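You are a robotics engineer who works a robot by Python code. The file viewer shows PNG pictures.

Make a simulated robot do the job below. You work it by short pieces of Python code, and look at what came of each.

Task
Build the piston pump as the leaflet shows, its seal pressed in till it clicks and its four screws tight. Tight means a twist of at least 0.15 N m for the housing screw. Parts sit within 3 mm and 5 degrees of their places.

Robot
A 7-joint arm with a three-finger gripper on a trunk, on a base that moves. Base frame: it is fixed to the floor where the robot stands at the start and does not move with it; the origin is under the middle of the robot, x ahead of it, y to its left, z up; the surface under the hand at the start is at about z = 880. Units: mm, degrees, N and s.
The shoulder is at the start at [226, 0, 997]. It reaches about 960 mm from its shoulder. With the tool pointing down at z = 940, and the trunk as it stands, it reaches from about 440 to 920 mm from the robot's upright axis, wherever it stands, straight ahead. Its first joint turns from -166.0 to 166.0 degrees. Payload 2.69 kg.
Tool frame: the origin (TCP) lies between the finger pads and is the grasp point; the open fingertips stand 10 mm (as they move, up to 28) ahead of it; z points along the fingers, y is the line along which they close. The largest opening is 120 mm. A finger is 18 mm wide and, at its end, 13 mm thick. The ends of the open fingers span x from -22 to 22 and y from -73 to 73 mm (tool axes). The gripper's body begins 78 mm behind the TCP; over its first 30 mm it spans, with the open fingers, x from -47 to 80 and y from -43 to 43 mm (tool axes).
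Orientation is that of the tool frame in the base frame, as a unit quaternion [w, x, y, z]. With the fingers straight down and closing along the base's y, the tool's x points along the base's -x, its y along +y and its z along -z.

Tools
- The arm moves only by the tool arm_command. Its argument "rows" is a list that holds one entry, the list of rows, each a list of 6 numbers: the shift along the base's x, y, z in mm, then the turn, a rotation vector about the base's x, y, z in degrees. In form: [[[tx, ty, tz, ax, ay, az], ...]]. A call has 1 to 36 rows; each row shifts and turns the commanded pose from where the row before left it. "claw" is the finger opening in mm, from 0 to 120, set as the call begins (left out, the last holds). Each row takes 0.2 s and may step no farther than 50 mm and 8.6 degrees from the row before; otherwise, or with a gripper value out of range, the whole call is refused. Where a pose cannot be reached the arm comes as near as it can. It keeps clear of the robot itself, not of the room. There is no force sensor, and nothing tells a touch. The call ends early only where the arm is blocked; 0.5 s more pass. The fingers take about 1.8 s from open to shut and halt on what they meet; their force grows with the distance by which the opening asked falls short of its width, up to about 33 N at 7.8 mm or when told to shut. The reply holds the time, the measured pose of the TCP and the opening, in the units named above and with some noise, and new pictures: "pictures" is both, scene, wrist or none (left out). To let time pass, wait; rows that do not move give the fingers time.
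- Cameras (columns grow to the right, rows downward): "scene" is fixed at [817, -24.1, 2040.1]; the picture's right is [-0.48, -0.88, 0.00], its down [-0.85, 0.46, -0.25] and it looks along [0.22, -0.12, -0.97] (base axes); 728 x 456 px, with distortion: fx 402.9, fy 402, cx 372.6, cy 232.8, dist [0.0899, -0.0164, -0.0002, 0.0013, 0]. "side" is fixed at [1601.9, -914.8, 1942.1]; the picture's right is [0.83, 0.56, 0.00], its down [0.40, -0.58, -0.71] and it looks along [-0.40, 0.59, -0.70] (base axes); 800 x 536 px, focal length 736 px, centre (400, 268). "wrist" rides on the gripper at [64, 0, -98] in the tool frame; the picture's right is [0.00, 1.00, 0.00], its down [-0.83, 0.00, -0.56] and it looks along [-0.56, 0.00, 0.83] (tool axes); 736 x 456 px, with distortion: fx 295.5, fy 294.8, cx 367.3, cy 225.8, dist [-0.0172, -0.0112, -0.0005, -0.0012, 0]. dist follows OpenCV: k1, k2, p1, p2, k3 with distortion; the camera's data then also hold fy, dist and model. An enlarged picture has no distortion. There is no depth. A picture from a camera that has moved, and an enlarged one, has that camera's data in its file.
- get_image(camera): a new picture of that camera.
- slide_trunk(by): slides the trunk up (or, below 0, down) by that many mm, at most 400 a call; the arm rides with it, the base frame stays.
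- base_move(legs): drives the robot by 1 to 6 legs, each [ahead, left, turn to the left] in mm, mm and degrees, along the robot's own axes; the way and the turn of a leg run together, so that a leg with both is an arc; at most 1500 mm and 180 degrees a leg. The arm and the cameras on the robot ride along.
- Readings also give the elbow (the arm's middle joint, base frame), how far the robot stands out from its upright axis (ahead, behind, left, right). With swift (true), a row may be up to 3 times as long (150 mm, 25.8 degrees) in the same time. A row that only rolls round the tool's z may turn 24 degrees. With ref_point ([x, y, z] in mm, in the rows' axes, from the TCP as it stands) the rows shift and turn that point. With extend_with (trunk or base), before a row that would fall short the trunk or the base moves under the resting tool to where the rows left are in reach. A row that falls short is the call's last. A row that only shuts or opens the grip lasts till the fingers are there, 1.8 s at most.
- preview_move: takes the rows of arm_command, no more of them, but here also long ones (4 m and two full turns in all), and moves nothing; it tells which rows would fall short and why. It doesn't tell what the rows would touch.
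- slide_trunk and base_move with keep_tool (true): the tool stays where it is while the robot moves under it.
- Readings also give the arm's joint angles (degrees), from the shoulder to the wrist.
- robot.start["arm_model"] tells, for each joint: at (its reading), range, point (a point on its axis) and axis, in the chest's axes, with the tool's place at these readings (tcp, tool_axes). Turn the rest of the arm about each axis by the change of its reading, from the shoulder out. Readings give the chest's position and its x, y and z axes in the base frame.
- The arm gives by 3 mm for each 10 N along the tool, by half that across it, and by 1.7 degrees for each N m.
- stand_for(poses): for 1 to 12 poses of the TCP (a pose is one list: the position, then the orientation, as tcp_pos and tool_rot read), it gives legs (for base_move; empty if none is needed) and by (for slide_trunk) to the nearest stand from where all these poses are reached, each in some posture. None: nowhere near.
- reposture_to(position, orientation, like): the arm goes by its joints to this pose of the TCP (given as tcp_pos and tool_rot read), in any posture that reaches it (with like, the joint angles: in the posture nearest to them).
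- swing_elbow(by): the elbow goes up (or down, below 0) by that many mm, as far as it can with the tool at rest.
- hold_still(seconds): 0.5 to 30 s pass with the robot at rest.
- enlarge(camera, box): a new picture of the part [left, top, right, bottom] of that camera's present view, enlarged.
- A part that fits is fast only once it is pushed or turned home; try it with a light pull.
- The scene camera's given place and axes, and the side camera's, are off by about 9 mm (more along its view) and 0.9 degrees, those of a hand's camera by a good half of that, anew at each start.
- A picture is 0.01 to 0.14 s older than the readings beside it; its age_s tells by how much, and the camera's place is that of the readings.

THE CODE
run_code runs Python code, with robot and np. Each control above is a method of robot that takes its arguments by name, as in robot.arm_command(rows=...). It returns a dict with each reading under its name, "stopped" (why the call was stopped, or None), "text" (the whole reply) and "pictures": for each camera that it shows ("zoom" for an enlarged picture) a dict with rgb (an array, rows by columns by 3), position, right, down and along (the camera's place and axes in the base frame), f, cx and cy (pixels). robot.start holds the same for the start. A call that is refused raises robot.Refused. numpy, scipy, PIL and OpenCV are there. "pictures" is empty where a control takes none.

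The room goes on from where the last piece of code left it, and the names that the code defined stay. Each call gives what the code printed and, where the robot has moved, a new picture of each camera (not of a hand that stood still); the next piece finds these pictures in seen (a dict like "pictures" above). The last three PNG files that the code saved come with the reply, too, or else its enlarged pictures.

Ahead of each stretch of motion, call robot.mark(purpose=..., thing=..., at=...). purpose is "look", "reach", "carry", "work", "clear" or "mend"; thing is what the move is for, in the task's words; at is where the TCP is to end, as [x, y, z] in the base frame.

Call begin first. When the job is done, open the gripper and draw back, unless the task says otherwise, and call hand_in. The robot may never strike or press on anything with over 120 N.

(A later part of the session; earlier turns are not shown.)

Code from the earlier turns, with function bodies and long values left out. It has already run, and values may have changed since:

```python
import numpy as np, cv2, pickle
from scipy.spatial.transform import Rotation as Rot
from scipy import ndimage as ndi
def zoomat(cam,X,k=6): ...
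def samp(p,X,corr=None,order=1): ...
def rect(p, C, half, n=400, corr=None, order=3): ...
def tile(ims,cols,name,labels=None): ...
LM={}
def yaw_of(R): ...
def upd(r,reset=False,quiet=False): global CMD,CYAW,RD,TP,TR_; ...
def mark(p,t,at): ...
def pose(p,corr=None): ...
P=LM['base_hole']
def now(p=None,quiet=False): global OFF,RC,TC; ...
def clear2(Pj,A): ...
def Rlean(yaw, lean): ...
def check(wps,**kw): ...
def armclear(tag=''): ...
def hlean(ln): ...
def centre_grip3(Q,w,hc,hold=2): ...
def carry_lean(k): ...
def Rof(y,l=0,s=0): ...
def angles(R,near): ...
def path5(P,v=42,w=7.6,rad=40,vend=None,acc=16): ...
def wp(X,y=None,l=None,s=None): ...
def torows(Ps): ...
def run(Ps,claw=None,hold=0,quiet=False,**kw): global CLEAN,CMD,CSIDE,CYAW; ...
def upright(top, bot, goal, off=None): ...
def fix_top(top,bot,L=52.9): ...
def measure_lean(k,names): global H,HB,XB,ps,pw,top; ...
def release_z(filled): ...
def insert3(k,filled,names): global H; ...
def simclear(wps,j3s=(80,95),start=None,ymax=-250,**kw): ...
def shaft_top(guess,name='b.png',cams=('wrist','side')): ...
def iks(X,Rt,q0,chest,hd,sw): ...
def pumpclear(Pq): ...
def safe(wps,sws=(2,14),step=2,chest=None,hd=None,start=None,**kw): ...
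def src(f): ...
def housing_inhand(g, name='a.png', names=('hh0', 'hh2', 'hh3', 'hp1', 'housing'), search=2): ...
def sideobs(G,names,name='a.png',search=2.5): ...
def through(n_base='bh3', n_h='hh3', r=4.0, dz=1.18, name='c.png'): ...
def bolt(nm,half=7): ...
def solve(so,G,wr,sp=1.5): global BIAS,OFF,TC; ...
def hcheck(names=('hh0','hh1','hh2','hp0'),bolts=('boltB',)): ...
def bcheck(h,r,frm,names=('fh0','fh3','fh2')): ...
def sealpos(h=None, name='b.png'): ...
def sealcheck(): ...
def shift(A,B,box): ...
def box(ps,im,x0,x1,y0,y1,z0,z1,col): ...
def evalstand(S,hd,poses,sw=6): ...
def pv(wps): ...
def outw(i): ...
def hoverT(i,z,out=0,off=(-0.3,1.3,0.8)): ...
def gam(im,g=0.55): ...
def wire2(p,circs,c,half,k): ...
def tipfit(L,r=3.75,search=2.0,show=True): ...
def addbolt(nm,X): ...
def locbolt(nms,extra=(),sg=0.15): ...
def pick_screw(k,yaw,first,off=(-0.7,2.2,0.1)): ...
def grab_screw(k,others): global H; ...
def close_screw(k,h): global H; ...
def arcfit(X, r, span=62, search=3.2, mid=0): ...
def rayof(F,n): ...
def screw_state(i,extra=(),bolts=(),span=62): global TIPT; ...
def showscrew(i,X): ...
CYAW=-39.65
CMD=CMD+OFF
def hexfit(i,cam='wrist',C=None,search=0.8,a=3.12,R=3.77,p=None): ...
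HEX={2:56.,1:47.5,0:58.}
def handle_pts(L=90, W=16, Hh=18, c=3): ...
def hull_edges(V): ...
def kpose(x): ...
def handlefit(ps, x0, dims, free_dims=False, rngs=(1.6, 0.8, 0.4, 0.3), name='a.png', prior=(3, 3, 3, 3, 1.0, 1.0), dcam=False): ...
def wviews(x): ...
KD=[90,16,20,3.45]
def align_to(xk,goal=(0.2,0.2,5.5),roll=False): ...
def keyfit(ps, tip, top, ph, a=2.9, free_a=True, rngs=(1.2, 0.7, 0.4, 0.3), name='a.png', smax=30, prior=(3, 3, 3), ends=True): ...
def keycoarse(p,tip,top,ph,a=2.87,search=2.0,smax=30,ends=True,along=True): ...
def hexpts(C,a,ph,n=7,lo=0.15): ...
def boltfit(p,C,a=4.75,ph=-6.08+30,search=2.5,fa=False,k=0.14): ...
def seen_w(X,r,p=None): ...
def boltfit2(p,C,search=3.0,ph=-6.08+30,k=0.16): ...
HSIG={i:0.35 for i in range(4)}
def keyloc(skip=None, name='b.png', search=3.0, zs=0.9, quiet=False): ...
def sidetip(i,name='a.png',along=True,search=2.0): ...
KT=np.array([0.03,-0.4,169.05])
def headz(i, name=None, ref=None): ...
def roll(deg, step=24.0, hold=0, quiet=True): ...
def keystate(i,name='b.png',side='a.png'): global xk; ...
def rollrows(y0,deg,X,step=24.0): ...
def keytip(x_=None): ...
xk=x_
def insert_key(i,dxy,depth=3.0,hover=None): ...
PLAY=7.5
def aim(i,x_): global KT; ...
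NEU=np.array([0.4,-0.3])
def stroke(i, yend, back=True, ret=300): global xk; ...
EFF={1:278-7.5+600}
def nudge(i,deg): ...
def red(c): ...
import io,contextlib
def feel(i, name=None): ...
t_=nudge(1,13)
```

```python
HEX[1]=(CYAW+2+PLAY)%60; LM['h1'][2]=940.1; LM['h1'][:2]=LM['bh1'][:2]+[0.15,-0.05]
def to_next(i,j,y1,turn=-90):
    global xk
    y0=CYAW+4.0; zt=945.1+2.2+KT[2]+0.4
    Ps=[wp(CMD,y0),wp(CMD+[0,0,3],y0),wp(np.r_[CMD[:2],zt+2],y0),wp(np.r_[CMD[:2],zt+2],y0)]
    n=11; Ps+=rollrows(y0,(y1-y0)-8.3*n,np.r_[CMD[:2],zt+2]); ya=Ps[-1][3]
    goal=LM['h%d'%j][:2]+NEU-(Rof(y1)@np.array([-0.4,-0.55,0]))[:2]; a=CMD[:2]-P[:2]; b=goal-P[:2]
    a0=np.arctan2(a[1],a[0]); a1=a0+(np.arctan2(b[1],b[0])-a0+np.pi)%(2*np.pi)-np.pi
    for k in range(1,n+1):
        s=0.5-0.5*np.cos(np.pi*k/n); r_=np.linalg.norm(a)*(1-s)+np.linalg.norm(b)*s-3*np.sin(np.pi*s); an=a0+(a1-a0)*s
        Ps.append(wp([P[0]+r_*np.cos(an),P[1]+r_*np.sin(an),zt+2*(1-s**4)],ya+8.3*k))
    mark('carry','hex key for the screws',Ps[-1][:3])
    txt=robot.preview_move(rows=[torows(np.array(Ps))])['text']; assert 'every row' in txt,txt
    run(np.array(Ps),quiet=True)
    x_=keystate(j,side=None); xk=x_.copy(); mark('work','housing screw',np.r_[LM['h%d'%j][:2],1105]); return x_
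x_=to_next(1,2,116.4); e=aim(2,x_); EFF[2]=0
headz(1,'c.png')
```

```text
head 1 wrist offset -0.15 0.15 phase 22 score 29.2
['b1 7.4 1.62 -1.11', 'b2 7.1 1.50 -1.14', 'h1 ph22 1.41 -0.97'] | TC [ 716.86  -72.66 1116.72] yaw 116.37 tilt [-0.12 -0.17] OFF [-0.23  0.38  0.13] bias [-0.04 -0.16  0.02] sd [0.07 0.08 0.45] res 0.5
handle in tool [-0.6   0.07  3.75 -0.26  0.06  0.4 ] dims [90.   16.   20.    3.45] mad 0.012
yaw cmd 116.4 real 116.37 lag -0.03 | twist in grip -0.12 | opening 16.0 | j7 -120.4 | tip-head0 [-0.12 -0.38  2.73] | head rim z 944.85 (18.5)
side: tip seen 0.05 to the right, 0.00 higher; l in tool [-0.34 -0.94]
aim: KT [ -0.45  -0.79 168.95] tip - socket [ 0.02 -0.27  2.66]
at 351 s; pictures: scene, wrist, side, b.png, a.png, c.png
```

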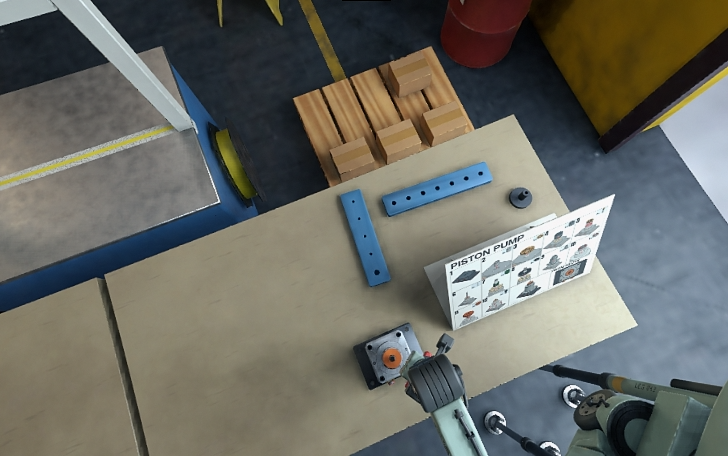

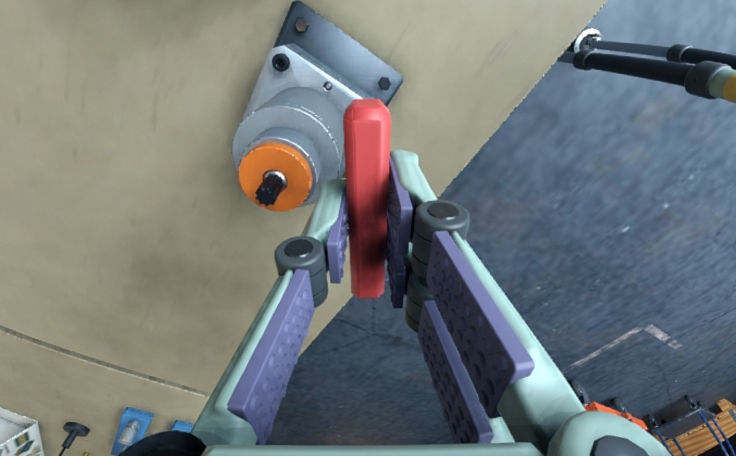

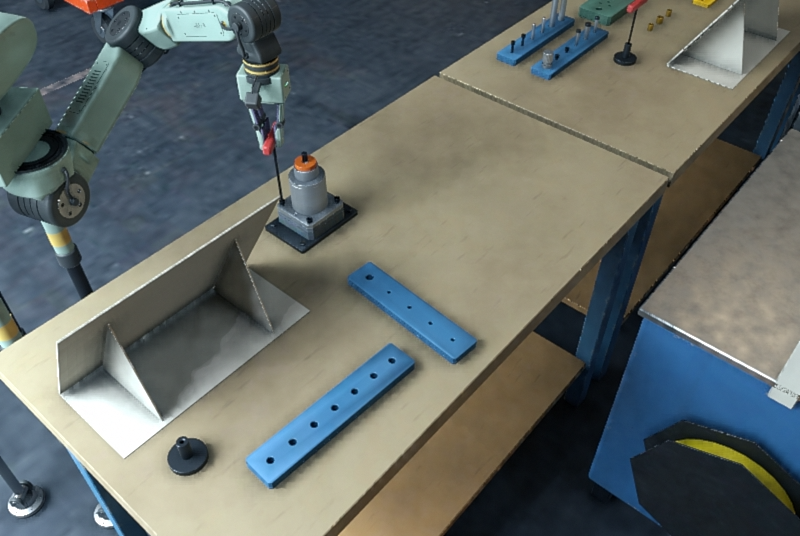

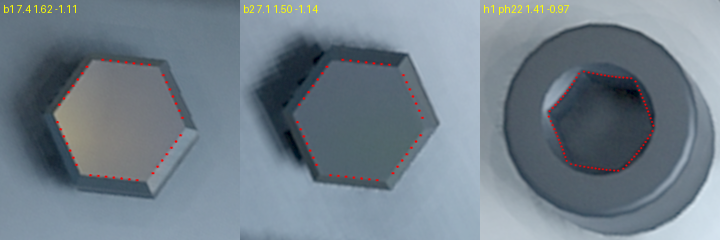

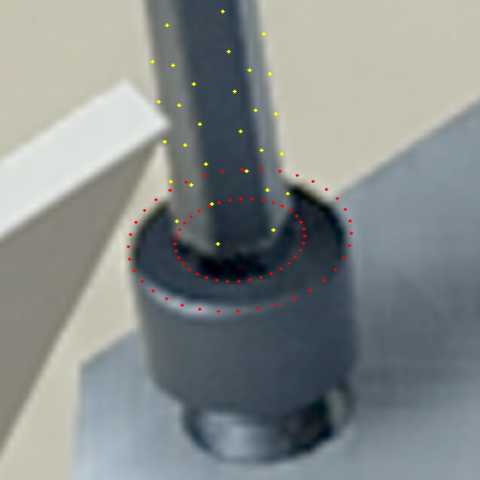

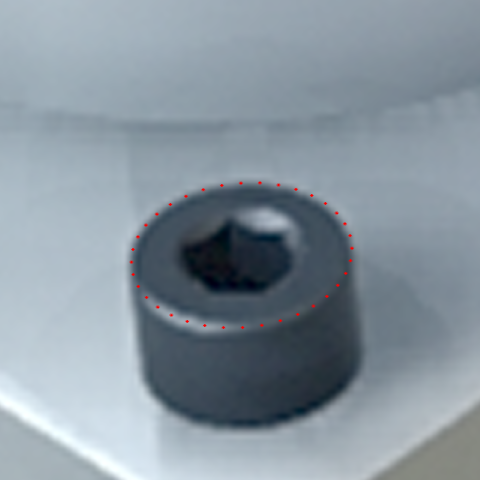

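```python
PLAY=9.0
LM['h2'][:2]=LM['bh2'][:2]; LM['h0'][:2]=LM['bh0'][:2]+[0.05,0.1]; LM['h3'][:2]=LM['bh3'][:2]+[0,0.1]
def drive(i,yend,n):
    global x_,e
    for k in range(n):
        e=TC+RC@KT-LM['h%d'%i]
        e=insert_key(i,-e[:2]*0.9)
        if e[2]>-1.8: print('NOT IN'); i!=3 and sidetip(i,along=False); return False
        z0=LM['h%d'%i][2]; x_=stroke(i,yend); e=aim(i,x_)
        if i!=3 and z0-LM['h%d'%i][2]<0.8: print('DID NOT SINK'); return False
    return True
ok=drive(2,-173.0,2)
```

```text
head 1 wrist offset -0.15 0.05 phase 21 score 29.1
['b1 7.4 0.51 -0.57', 'b2 7.2 0.45 -0.75', 'h1 ph21 0.33 -0.61'] | TC [ 717.23  -72.34 1110.52] yaw 116.46 tilt [-0.25 -0.17] OFF [ 0.39  0.39 -0.41] bias [ 1.03 -0.64  0.22] sd [0.07 0.11 0.43] res 1.0
tip - socket [ 0.24 -0.03 -3.54] CMD [ 716.84  -72.73 1110.92]
head 1 wrist offset -0.00 -0.00 phase 20 score 28.9
['b2 6.9 2.31 0.27', 'h1 ph20 2.31 0.27'] | TC [ 717.11  -72.77 1115.35] yaw 136.20 tilt [-0.26 -0.1 ] OFF [-0.05 -0.41 -0.01] bias [-0.79 -1.57  0.35] sd [0.15 0.11 0.72] res 0.1
handle in tool [-0.6   0.15  3.77 -0.19  0.14  0.53] dims [90.   16.   20.    3.45] mad 0.010
yaw cmd 136.0 real 136.20 lag 0.20 | twist in grip -0.05 | opening 16.0 | j7 -139.9 | tip-head0 [-0.2  -0.13  1.3 ] | head rim z 943.70 (17.6)
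screw 2 turned 280.4
side: tip seen 0.05 to the right, 0.00 higher; l in tool [-0. -1.]
aim: KT [ -0.21  -1.08 168.97] tip - socket [ 0.18 -0.08  2.48]
head 1 wrist offset -0.45 -0.00 phase 19 score 29.4
['b2 7.2 1.05 0.27', 'h1 ph19 0.60 0.27'] | TC [ 716.77  -72.4  1109.54] yaw 136.05 tilt [-0.22 -0.26] OFF [-0.22 -0.11 -0.34] bias [ 0.57 -1.6   0.84] sd [0.18 0.11 0.91] res 0.7
tip - socket [-0.02 -0.18 -3.33] CMD [ 716.99  -72.29 1109.88]
head 1 wrist offset -0.45 0.05 phase 21 score 29.5
['b2 7.0 1.62 -0.81', 'h1 ph21 1.17 -0.76'] | TC [ 717.1   -72.33 1114.66] yaw 136.25 tilt [-0.16 -0.21] OFF [-0.05  0.03  0.62] bias [ 0.   -0.53  0.86] sd [0.18 0.11 0.92] res 0.7
handle in tool [-0.61  0.1   3.73 -0.19  0.15  0.38] dims [90.   16.   20.    3.45] mad 0.012
yaw cmd 136.0 real 136.25 lag 0.25 | twist in grip -0.05 | opening 16.0 | j7 -140.0 | tip-head0 [0.49 0.04 0.59] | head rim z 942.65 (18.0)
screw 2 turned 580.4
side: tip seen 0.25 to the right, 0.00 higher; l in tool [-0. -1.]
aim: KT [ -0.19  -0.85 168.93] tip - socket [ 0.35 -0.14  2.87]
at 367 s; pictures: scene, wrist, side, b.png, a.png
```

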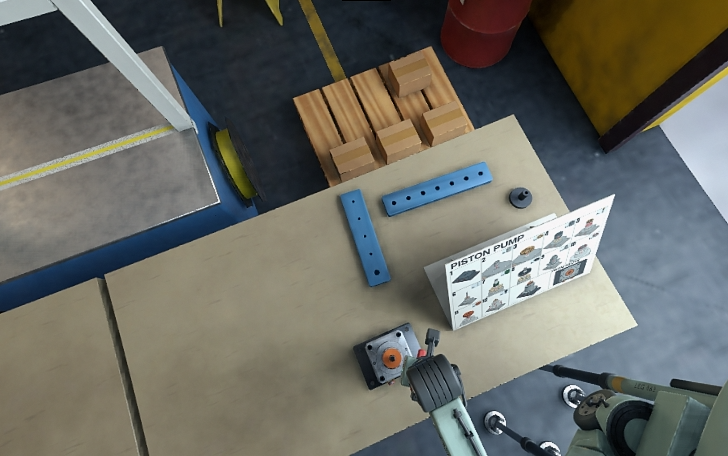

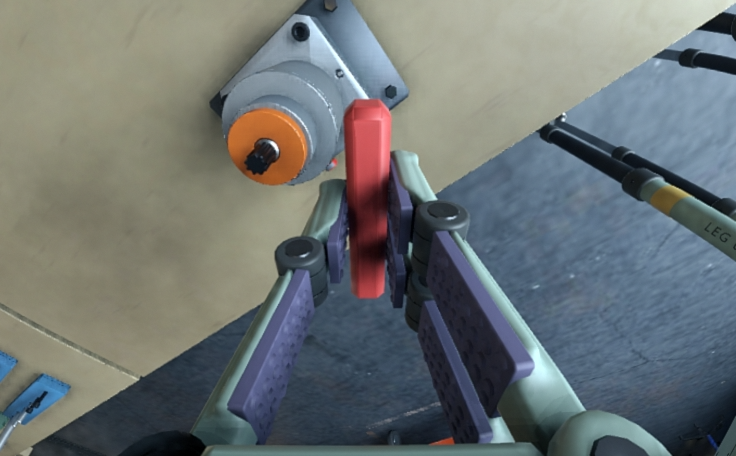

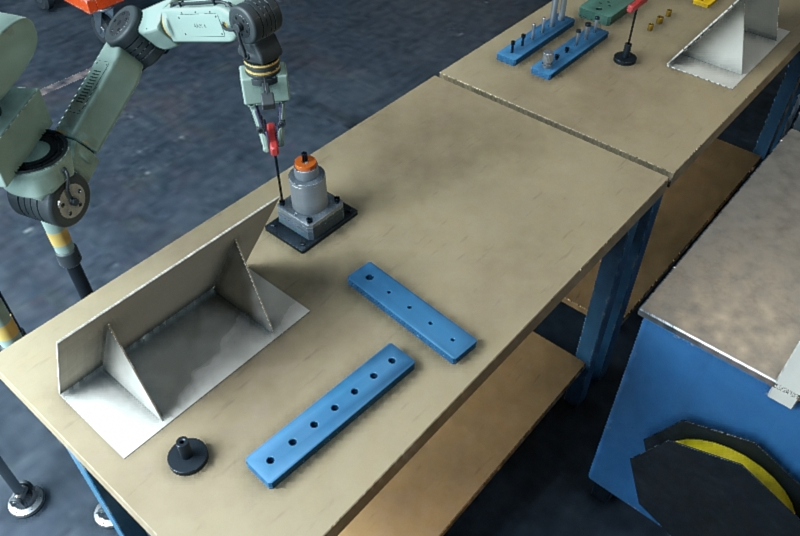

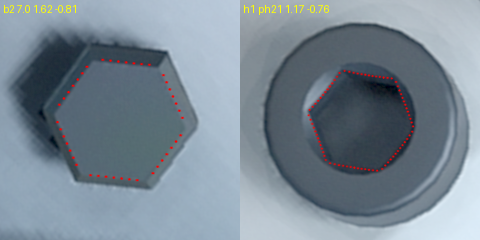

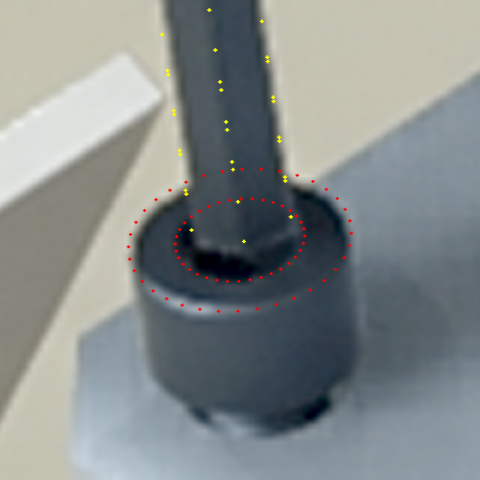

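```python
def finish(i,first=1448):
    global x_,e
    e=TC+RC@KT-LM['h%d'%i]; e=insert_key(i,-e[:2]*0.9)
    if e[2]>-1.8: print('NOT IN'); return None
    x_=stroke(i,CYAW-PLAY-(first-EFF[i]),back=False); return feel(i)
if ok: ok=drive(2,-173.0,2)
if ok: t_=finish(2); print(RD['joint angles'])
```

```text
head 1 wrist offset -0.10 0.05 phase 20 score 28.1
['b2 7.0 0.48 -0.36', 'h1 ph20 0.38 -0.31'] | TC [ 717.35  -71.95 1109.13] yaw 136.09 tilt [-0.33 -0.33] OFF [0.52 0.28 0.96] bias [ 1.05 -0.95  0.43] sd [0.15 0.1  0.72] res 0.2
tip - socket [ 0.09 -0.13 -2.66] CMD [ 716.84  -72.23 1108.17]
head 1 wrist offset -0.05 0.15 phase 20 score 28.6
['b2 7.0 0.45 -0.33', 'h1 ph20 0.40 -0.18'] | TC [ 717.46  -72.09 1111.54] yaw 136.12 tilt [-0.16 -0.12] OFF [ 0.31  0.28 -0.11] bias [ 1.06 -0.99  0.34] sd [0.15 0.11 0.71] res 0.4
handle in tool [-0.66 -0.05  3.64 -0.1   0.28  0.04] dims [90.   16.   20.    3.45] mad 0.016
yaw cmd 136.0 real 136.12 lag 0.12 | twist in grip 0.04 | opening 16.0 | j7 -140.3 | tip-head0 [ 0.69  0.36 -2.49] | head rim z 941.65 (17.5)
screw 2 turned 880.4
side: tip seen -0.25 to the right, 0.00 higher; l in tool [-0. -1.]
aim: KT [  0.16   0.33 168.84] tip - socket [ 0.12 -0.72  0.86]
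head 1 wrist offset -0.20 0.05 phase 21 score 29.4
['b2 7.0 1.08 -0.30', 'h1 ph21 0.88 -0.25'] | TC [ 716.68  -71.62 1107.66] yaw 135.97 tilt [-0.02 -0.14] OFF [-0.37  0.09 -0.12] bias [ 0.48 -1.02  0.56] sd [0.15 0.11 0.75] res 0.3
tip - socket [-0.25 -0.33 -3.02] CMD [ 717.05  -71.71 1107.79]
head 1 wrist offset -0.00 0.10 phase 21 score 29.7
['b2 7.0 0.33 -1.56', 'h1 ph21 0.33 -1.46'] | TC [ 717.77  -72.05 1111.41] yaw 136.08 tilt [-0.25 -0.27] OFF [ 0.62  0.31 -0.23] bias [1.17 0.25 0.31] sd [0.15 0.11 0.71] res 0.2
handle in tool [-0.67  0.09  3.56 -0.15  0.35  0.35] dims [90.   16.   20.    3.45] mad 0.010
yaw cmd 136.0 real 136.08 lag 0.08 | twist in grip -0.01 | opening 16.0 | j7 -140.3 | tip-head0 [ 0.18 -1.14 -2.52] | head rim z 940.60 (18.3)
screw 2 turned 1180.4
side: tip seen 0.00 to the right, 0.00 higher; l in tool [-0.01 -1.  ]
aim: KT [  0.34  -0.58 168.76] tip - socket [ 0.94 -0.61  1.85]
head 1 wrist offset -0.40 -0.10 phase 21 score 29.3
['b2 7.1 0.84 -0.45', 'h1 ph21 0.44 -0.55'] | TC [ 717.18  -71.78 1106.25] yaw 135.88 tilt [-0.42 -0.2 ] OFF [ 0.88  0.03 -0.54] bias [ 0.78 -0.88  0.85] sd [0.18 0.11 0.88] res 0.6
tip - socket [-0.17 -0.12 -3.31] CMD [ 716.3   -71.81 1106.79]
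head 1 wrist offset 0.15 -0.15 phase 21 score 40.7
head 3 wrist offset -0.20 0.20 phase 14 score 38.6
['b1 7.3 1.05 -0.24', 'b3 6.7 0.66 0.24', 'h1 ph21 1.00 -0.15', 'h3 ph14 0.70 0.15'] | TC [ 717.63  -72.02 1105.18] yaw -139.56 tilt [ 0.03 -0.15] OFF [ 0.48  0.34 -0.32] bias [ 0.63 -1.32 -0.72] sd [0.09 0.07 0.27] res 0.7
handle in tool [-0.63  0.04  3.69 -0.53 -0.08  0.09] dims [90.   16.   20.    3.45] mad 0.013
yaw cmd -140.6 real -139.56 lag 1.04 | twist in grip -0.39 | opening 16.3 | j7 132.3 | tip-head0 [ 0.84  0.27 -8.68] | head rim z 939.70 (19.1)
screw 2 turned 1448.0
turned 1448.0 yaw -140.6 | wrist lag 1.09 | twist 0.39 (coarse 0.6) | opening 16.3 | handle [-0.6   0.04  3.64 -0.55 -0.03  0.11] | rim 939.70
[-69.3, 112.3, 62.7, 95.7, -117.2, -112.6, 132.3]
at 387 s; pictures: scene, wrist, side, a.png, b.png
```

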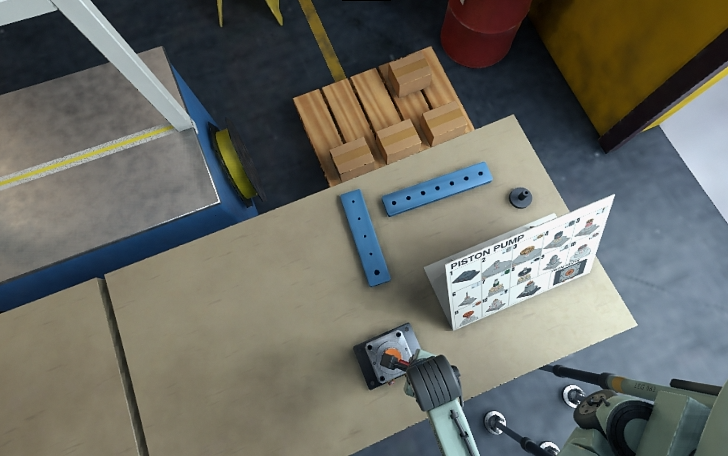

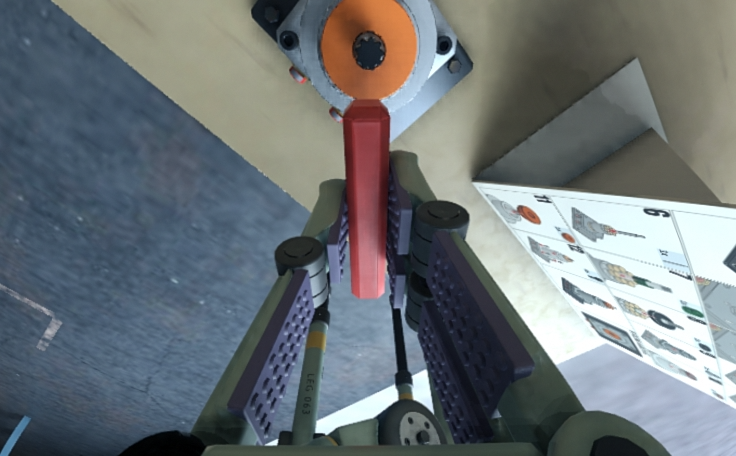

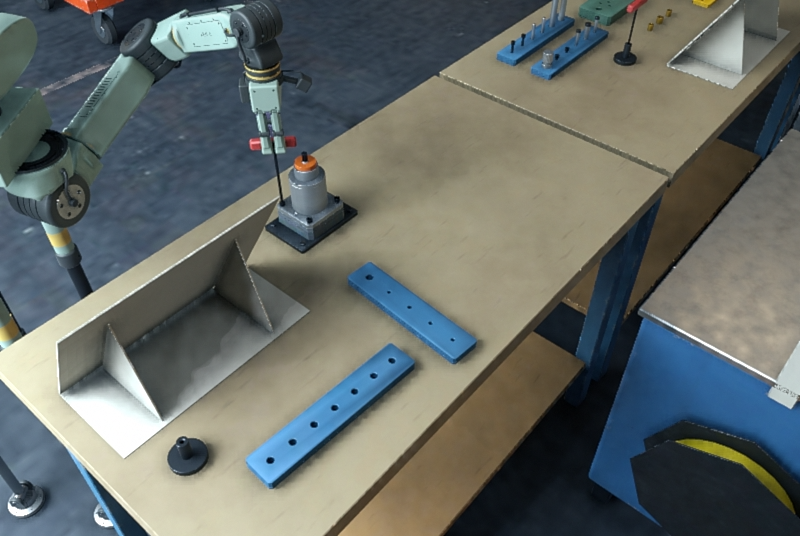

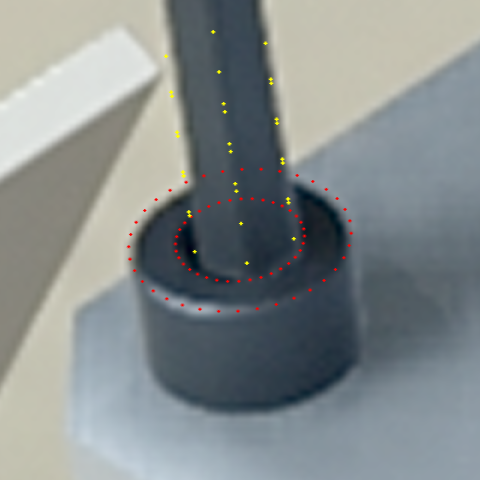

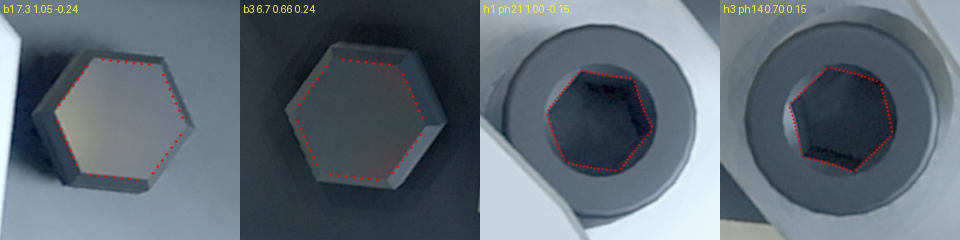

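```python
t_=nudge(2,18)
if t_[0]<0.95: t_=nudge(2,8)
```

```text
turned 1466.0 yaw -158.6 | wrist lag 1.09 | twist 1.11 (coarse 1.6) | opening 16.4 | handle [-0.61 -0.06  3.7  -1.27 -0.17 -0.1 ] | rim 939.70
at 388 s; pictures: scene, wrist, side, 2420_zoom.png, 2422_zoom.png, 2423_zoom.png
```

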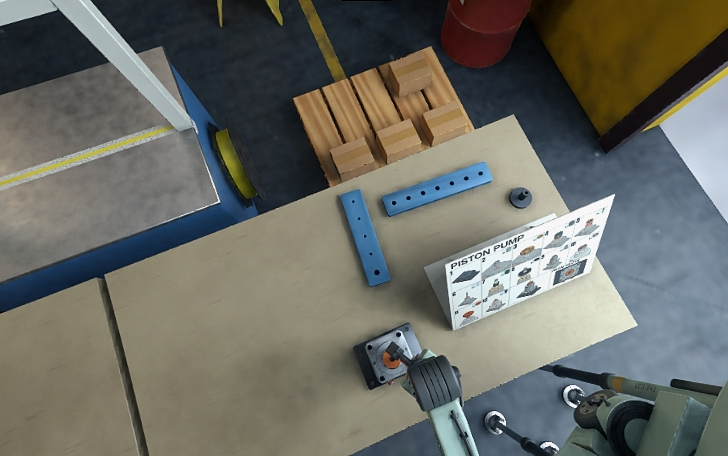

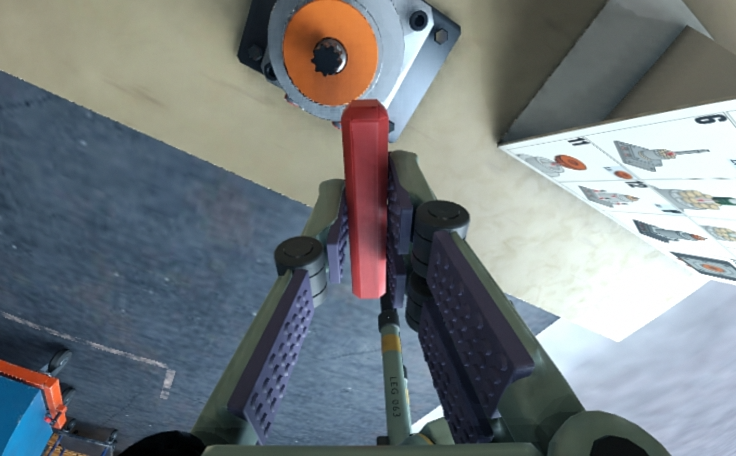

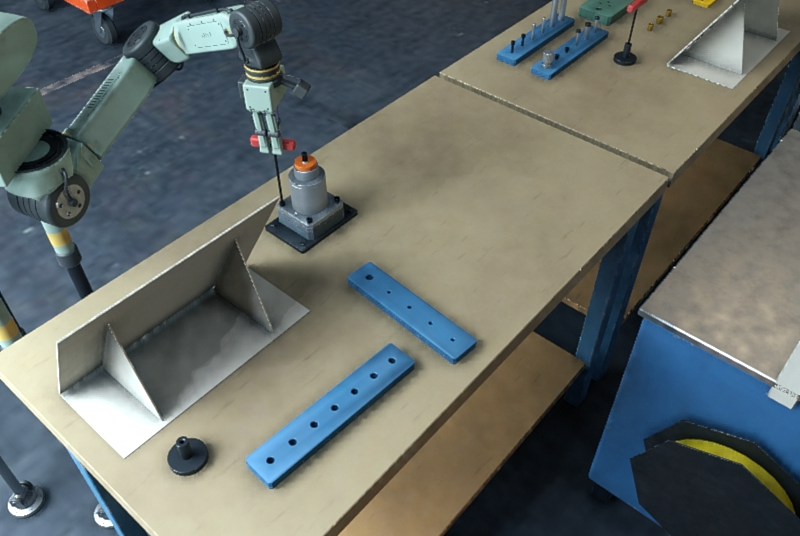

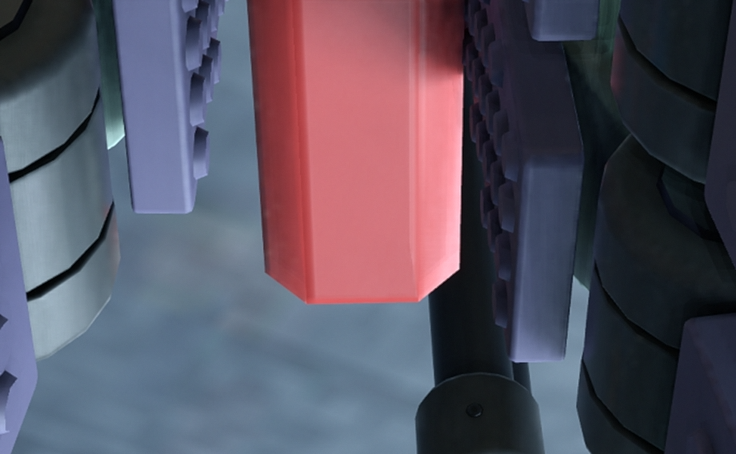

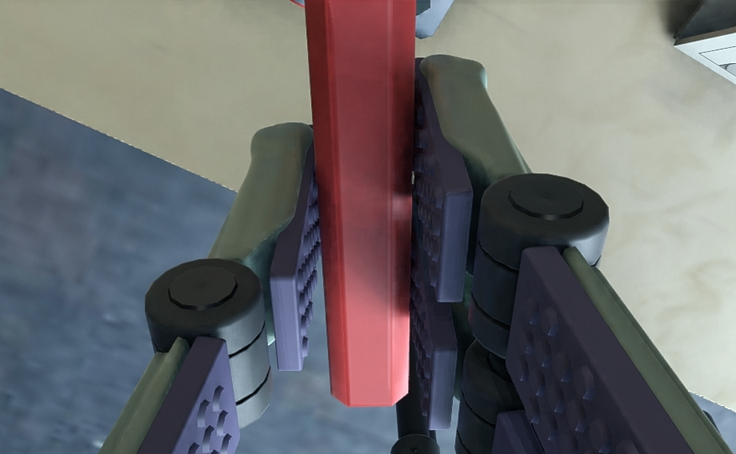

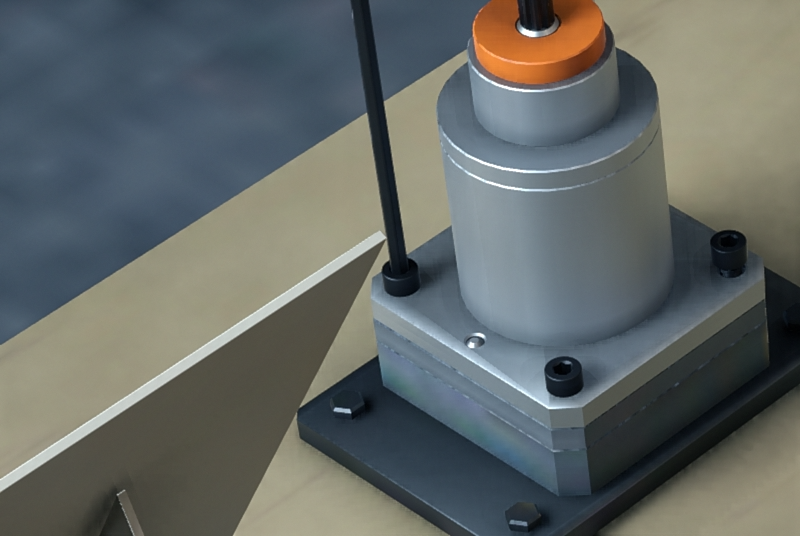

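```python
import inspect
LM['h2'][2]=940.1
x_=to_next(2,3,134.4); e=aim(3,x_); EFF[3]=0
print(RD['joint angles'],CMD,TC)
```

```text
head 0 wrist offset -0.65 -0.55 phase 47 score 24.4
['b0 7.4 1.32 -0.18', 'b2 7.4 1.71 0.33', 'h0 ph47 0.87 -0.48'] | TC [ 726.04    9.63 1116.3 ] yaw 134.56 tilt [-0.1  -0.17] OFF [ 0.31  1.02 -0.16] bias [ 0.04 -1.37  1.5 ] sd [0.07 0.07 0.28] res 1.2
handle in tool [-0.67  0.01  3.5  -0.28  0.08  0.05] dims [90.   16.   20.    3.45] mad 0.014
yaw cmd 134.4 real 134.56 lag 0.16 | twist in grip -0.14 | opening 15.9 | j7 -124.6 | tip-head0 [ 0.97 -0.29  2.44]
aim: KT [ -0.44   0.18 168.7 ] tip - socket [-0.12 -0.27  2.5 ]
[-68.4, 119.8, 74.7, 79.7, -118.3, -108.5, -124.6] [ 725.73    8.61 1116.46] [ 726.04    9.63 1116.3 ]
at 394 s; pictures: scene, wrist, side, b.png
```

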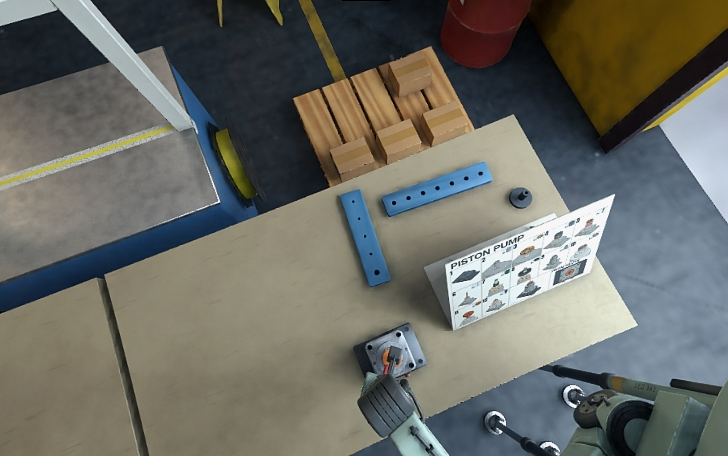

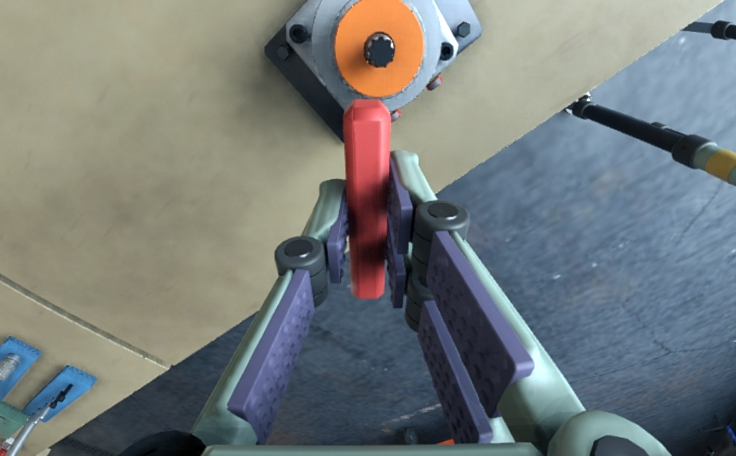

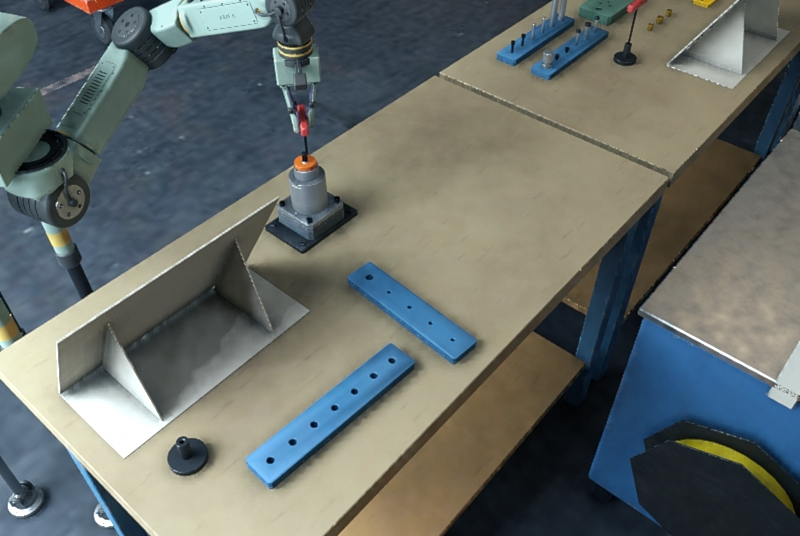

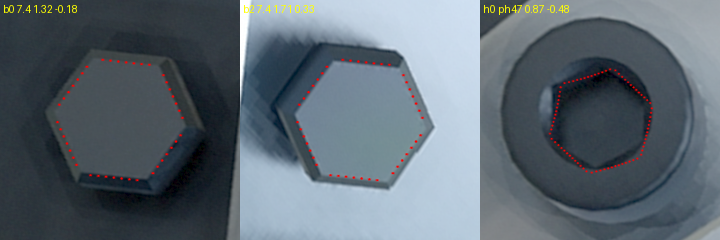

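```python
p=zoomat('side',np.array([726,9.6,1030.]),6)
from PIL import Image
Image.fromarray(p['rgb']).save('a.png')
```

```text
at 394 s; pictures: a.png
```

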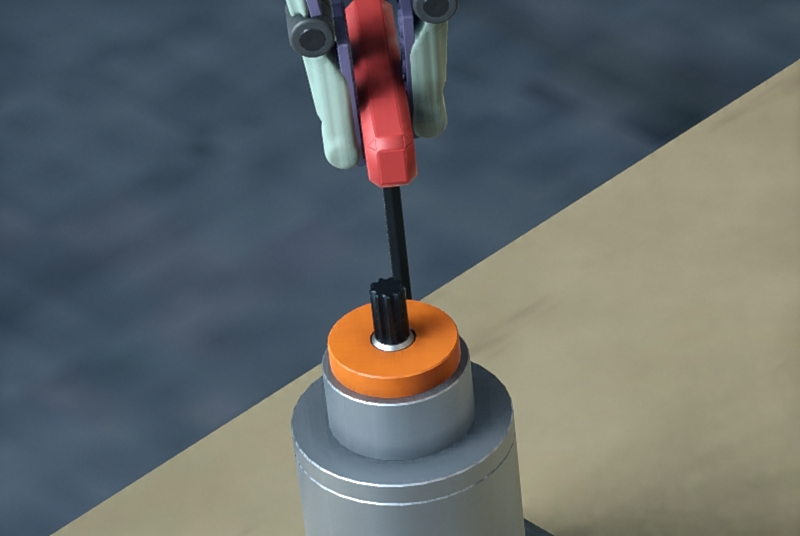

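```python
def shank(s0=62,s1=100,i=3):
    tip=TC+RC@KT; top=TC+RC@xk[:3]; u=(top-tip)/np.linalg.norm(top-tip)
    p=zoomat('side',tip+u*80,6); o,_=pose(p); e=o-tip; e[2]=0; e/=np.linalg.norm(e); l=np.cross([0,0,1],e)
    out=[]
    for s in np.arange(s0,s1+1,6):
        d=np.arange(-8,8.01,0.05); X=tip+u*(s+np.linspace(-2.5,2.5,7))[:,None,None]+d[None,:,None]*l
        I=samp(p,X.reshape(-1,3)).reshape(7,-1,3).mean((0,2)); g=ndi.gaussian_filter1d(I,4,order=1)
        a=d[(d<-1.5)&(d>-5.5)][g[(d<-1.5)&(d>-5.5)].argmin()]; b=d[(d>1.5)&(d<5.5)][g[(d>1.5)&(d<5.5)].argmax()]
        out.append((s,round((a+b)/2,2),round(b-a,2)))
    print(out,'l in tool',(RC.T@l)[:2].round(2),'l',l.round(2))
    return out
shank(70,130)
print(HSIG)
p=zoomat('wrist',LM['h0'],6); Cc,ph,im,_=hexfit(0,C=LM['h0'],p=p,search=0.6)
p2=zoomat('wrist',LM['h2'],6); im2=gam(rect(p2,LM['h2'],8,320),0.5)
tile([im,im2],2,'b.png',['h0','h2'])
```

```text
[(np.int64(70), np.float64(-1.1), np.float64(8.7)), (np.int64(76), np.float64(-0.53), np.float64(7.45)), (np.int64(82), np.float64(0.4), np.float64(5.6)), (np.int64(88), np.float64(0.35), np.float64(5.7)), (np.int64(94), np.float64(0.32), np.float64(5.65)), (np.int64(100), np.float64(0.35), np.float64(5.6)), (np.int64(106), np.float64(0.3), np.float64(5.7)), (np.int64(112), np.float64(0.3), np.float64(5.7)), (np.int64(118), np.float64(0.22), np.float64(5.75)), (np.int64(124), np.float64(0.1), np.float64(5.5)), (np.int64(130), np.float64(-0.03), np.float64(6.95))] l in tool [ 0.02 -1.  ] l [ 0.73  0.69 -0.  ]
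{0: 0.35, 1: 0.35, 2: 0.35, 3: 0.35}
head 0 wrist offset -0.50 -0.40 phase 47 score 25.1
at 394 s; pictures: b.png
```

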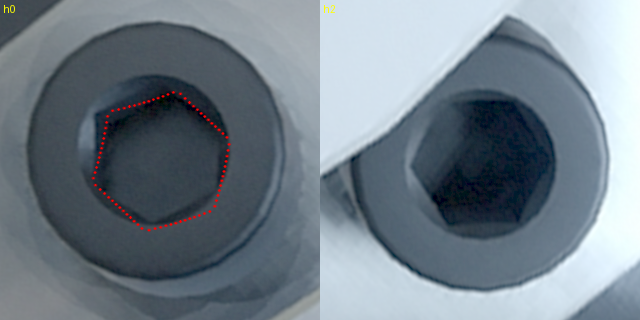

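```python
def aim(i,x_):
    global KT
    th=(x_[:3]+kpose(x_)[1][:,2]*165); KT=np.array([th[0],th[1]+0.33,x_[2]+165.2])
    if i!=3:
        dl,dz,l,e_=sidetip(i,along=False,search=0.9)
        if abs(dl)<0.85: KT[:2]+=0.7*dl*(RC.T@l)[:2]
    else:
        with contextlib.redirect_stdout(io.StringIO()): o_=shank(84,108)
        dl=np.median([a[1] for a in o_]); l=np.array([0.73,0.69,0]); print('shank seen %.2f to the right, widths'%dl,[float(a[2]) for a in o_])
        if abs(dl)<0.85: KT[:2]+=0.7*dl*(RC.T@l)[:2]
    e=TC+RC@KT-LM['h%d'%i]; print('aim: KT',KT,'tip - socket',e); return e
e=aim(3,x_)
e=insert_key(3,-e[:2]*0.9)
x_=keystate(3); print(RD['grip_width'],TP,CMD)
```

```text
shank seen 0.32 to the right, widths [5.7, 5.65, 5.65, 5.65, 5.65]
aim: KT [ -0.44  -0.04 168.7 ] tip - socket [ 0.04 -0.11  2.5 ]
head 0 wrist offset -0.20 -0.30 phase 57 score 25.1
['b0 7.3 0.12 -0.27', 'b2 7.5 0.66 0.00', 'h0 ph57 0.19 -0.44'] | TC [ 726.05    8.64 1110.71] yaw 134.46 tilt [-0.17 -0.04] OFF [ 0.36 -0.07 -0.26] bias [ 1.15 -1.16  1.21] sd [0.12 0.09 0.35] res 1.2
tip - socket [-0.18 -0.71 -3.09] CMD [ 725.69    8.71 1110.96]
head 0 wrist offset -0.55 -0.65 phase 37 score 25.1
['b0 7.3 0.21 -0.27', 'b2 7.5 0.69 0.00', 'h0 ph37 -0.10 -0.79'] | TC [ 726.01    8.65 1110.72] yaw 134.46 tilt [-0.17 -0.04] OFF [ 0.32 -0.07 -0.25] bias [ 1.11 -1.15  1.22] sd [0.1  0.09 0.35] res 1.4
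handle in tool [-0.67  0.01  3.54 -0.28  0.02  0.17] dims [90.   16.   20.    3.45] mad 0.012
yaw cmd 134.4 real 134.46 lag 0.06 | twist in grip -0.14 | opening 15.9 | j7 -124.8 | tip-head0 [-0.22 -0.7  -3.09]
15.9 [ 724.9    9.8 1109.5] [ 725.69    8.71 1110.96]
at 395 s; pictures: scene, wrist, side, b.png
```

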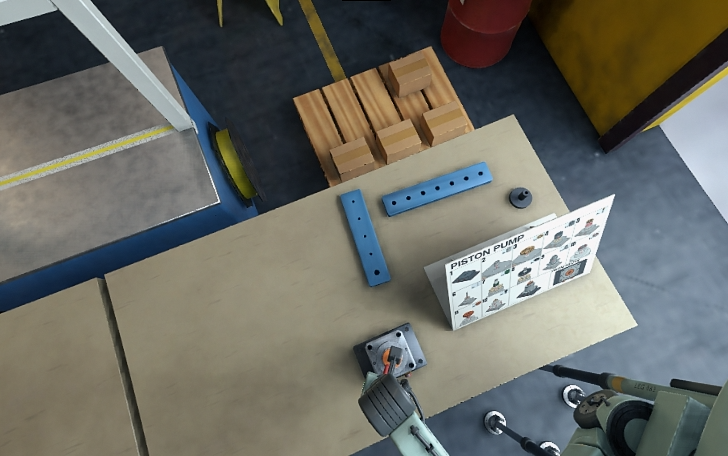

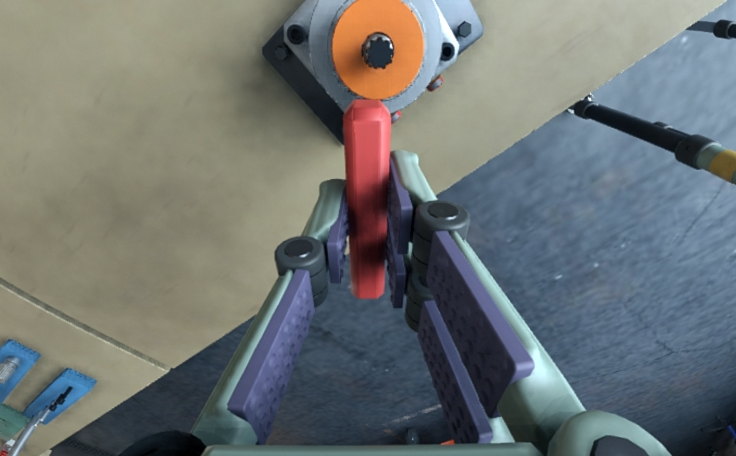

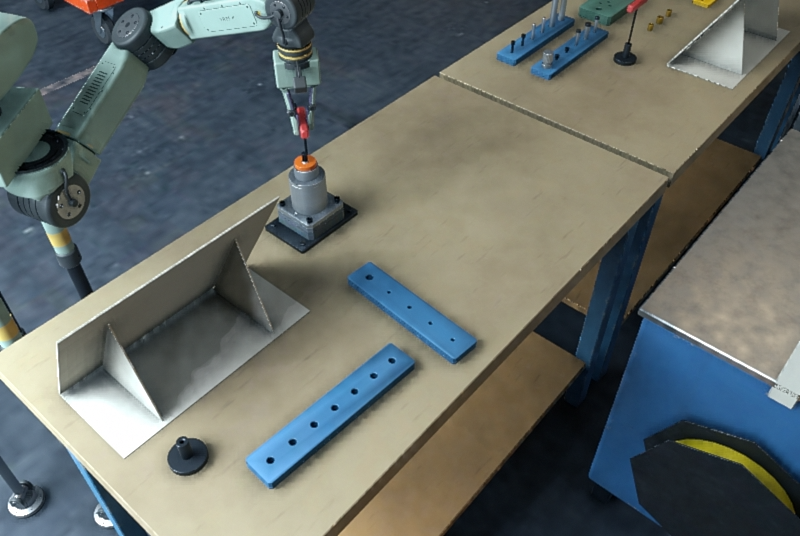

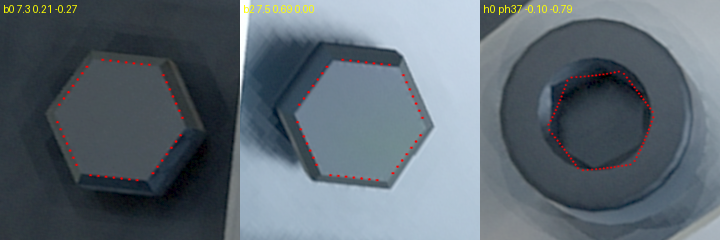

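```python
yend=-157.0
x_=stroke(3,yend); e=aim(3,x_); print(RD['joint angles'],LM['h3'])
```

```text
head 0 wrist offset -0.25 -0.05 phase 54 score 25.0
['b0 7.2 2.04 -0.33', 'b2 7.4 2.34 0.06', 'h0 ph54 1.94 -0.18'] | TC [ 725.38    9.98 1114.98] yaw 152.15 tilt [-0.   -0.14] OFF [-0.46  0.7   0.04] bias [-0.62 -1.12  1.18] sd [0.07 0.07 0.27] res 0.3
handle in tool [-0.83  0.03  3.56 -0.22  0.39  0.31] dims [90.   16.   20.    3.45] mad 0.012
yaw cmd 152.0 real 152.15 lag 0.15 | twist in grip -0.08 | opening 15.9 | j7 -142.5 | tip-head0 [-0.43  0.22  1.17]
screw 3 turned 282.4
shank seen -0.10 to the right, widths [6.2, 6.1, 6.0, 6.1, 6.2]
aim: KT [  0.28  -0.46 168.76] tip - socket [0.4  0.25 2.09]
[-68.5, 119.1, 74.1, 80.3, -117.7, -108.6, -142.5] [725.44   9.58 944.12]
at 402 s; pictures: scene, wrist, side, b.png
```

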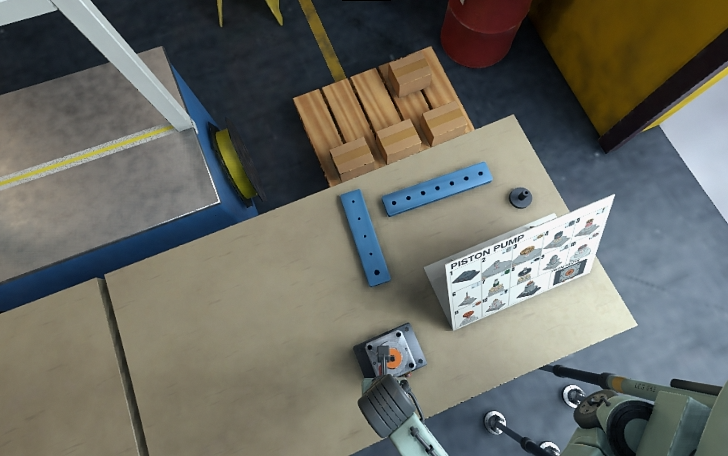

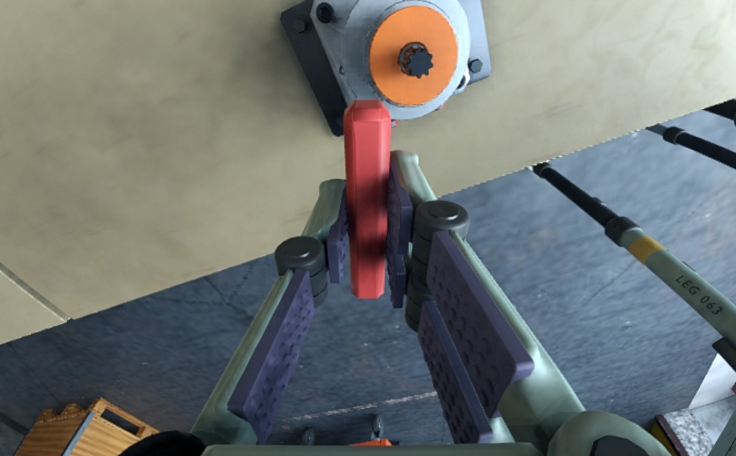

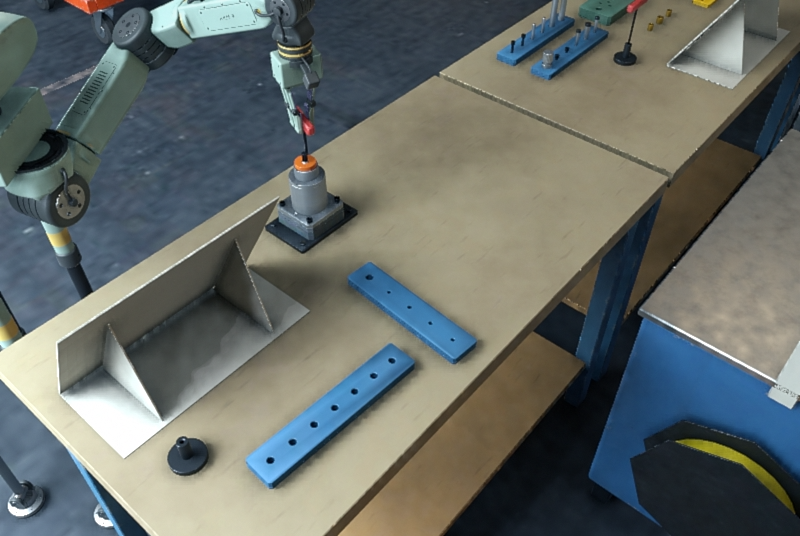

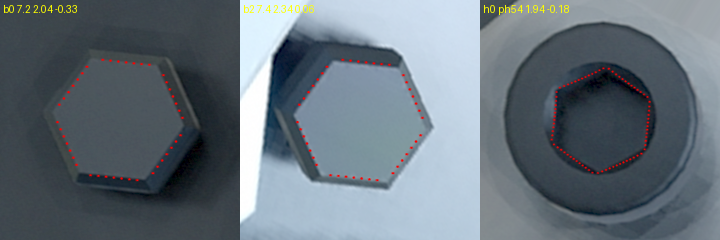

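```python
ok=drive(3,yend,3); print(ok,EFF,LM['h3'])
```

```text
head 0 wrist offset -0.00 0.10 phase 59 score 25.4
['b0 7.2 1.68 -0.09', 'b2 7.4 1.89 -0.27', 'h0 ph59 1.78 -0.08'] | TC [ 725.62    9.67 1109.74] yaw 152.07 tilt [-0.16 -0.15] OFF [ 0.14  0.61 -0.1 ] bias [-0.28 -1.13  0.24] sd [0.12 0.1  0.36] res 1.2
tip - socket [ 0.16 -0.09 -3.14] CMD [ 725.48    9.05 1109.84]
head 0 wrist offset -0.20 -0.05 phase 0 score 23.9
['b0 7.3 1.44 -0.81', 'b2 7.4 1.56 -0.60', 'h0 ph0 1.30 -0.75'] | TC [ 725.44    9.02 1113.72] yaw 151.95 tilt [-0.13 -0.22] OFF [-0.4  -0.26 -0.09] bias [ 0.04 -0.58  0.72] sd [0.07 0.07 0.27] res 0.4
handle in tool [-0.86  0.06  3.51 -0.17  0.51  0.43] dims [90.   16.   20.    3.45] mad 0.011
yaw cmd 152.0 real 151.95 lag -0.05 | twist in grip -0.03 | opening 15.9 | j7 -141.2 | tip-head0 [ 0.09 -0.94 -0.14]
screw 3 turned 582.4
shank seen -0.18 to the right, widths [6.2, 6.15, 6.0, 6.1, 6.2]
aim: KT [  0.57  -0.74 168.71] tip - socket [ 0.49 -0.82  1.93]
head 0 wrist offset -0.00 0.25 phase 54 score 23.6
['b0 7.2 2.01 -0.75', 'b2 7.3 1.80 -1.26', 'h0 ph54 1.90 -0.75'] | TC [ 725.14   10.44 1108.6 ] yaw 152.11 tilt [-0.17 -0.36] OFF [-0.26  0.42 -0.28] bias [-0.46 -0.36 -0.6 ] sd [0.08 0.09 0.32] res 0.8
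tip - socket [ 0.06  0.2  -3.19] CMD [ 725.4    10.02 1108.88]
head 0 wrist offset -0.20 0.10 phase 58 score 24.3
['b0 7.1 1.05 0.45', 'b2 7.4 1.17 0.39', 'h0 ph58 0.91 0.52'] | TC [ 725.91    9.28 1112.55] yaw 152.07 tilt [ 0.04 -0.18] OFF [ 0.07 -0.   -0.34] bias [ 0.41 -1.72  0.35] sd [0.08 0.08 0.29] res 0.6
handle in tool [-0.72  0.04  3.42 -0.15  0.27  0.28] dims [90.   16.   20.    3.45] mad 0.011
yaw cmd 152.0 real 152.07 lag 0.07 | twist in grip -0.01 | opening 15.9 | j7 -141.9 | tip-head0 [ 1.44 -0.45 -1.26]
screw 3 turned 882.4
shank seen 0.12 to the right, widths [5.2, 6.15, 6.0, 6.05, 6.15]
aim: KT [  0.09  -0.51 168.62] tip - socket [ 0.9  -0.43  1.9 ]
head 0 wrist offset -0.35 -0.35 phase 55 score 25.9
['b0 7.4 1.59 -1.77', 'b2 7.3 1.53 -1.68', 'h0 ph55 1.21 -2.08'] | TC [ 725.56    9.94 1107.9 ] yaw 152.04 tilt [-0.09 -0.24] OFF [ 0.53  0.27 -0.1 ] bias [-0.04  0.44  0.4 ] sd [0.09 0.08 0.28] res 0.9
tip - socket [ 0.17  0.07 -2.75] CMD [ 725.03    9.67 1108.  ]
head 0 wrist offset -0.40 -0.05 phase 58 score 25.8
['b0 7.3 1.74 0.42', 'b2 7.4 2.10 -0.06', 'h0 ph58 1.52 0.13'] | TC [ 725.67    9.11 1111.87] yaw 152.23 tilt [-0.12 -0.17] OFF [-0.17 -0.17  0.29] bias [-0.33 -1.49  0.07] sd [0.16 0.18 0.54] res 3.2
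handle in tool [-0.79  0.02  3.5  -0.2   0.4   0.32] dims [90.   16.   20.    3.45] mad 0.009
yaw cmd 152.0 real 152.23 lag 0.23 | twist in grip -0.06 | opening 15.9 | j7 -142.0 | tip-head0 [ 0.18 -0.55 -1.85]
screw 3 turned 1182.4
shank seen -0.20 to the right, widths [6.2, 6.1, 6.0, 6.1, 6.15]
aim: KT [  0.31  -0.43 168.7 ] tip - socket [ 0.34 -0.72  2.18]
True {1: 1470.5, 2: 1466.0, 3: 1182.4} [725.44   9.58 940.99]
at 426 s; pictures: scene, wrist, side, b.png
```

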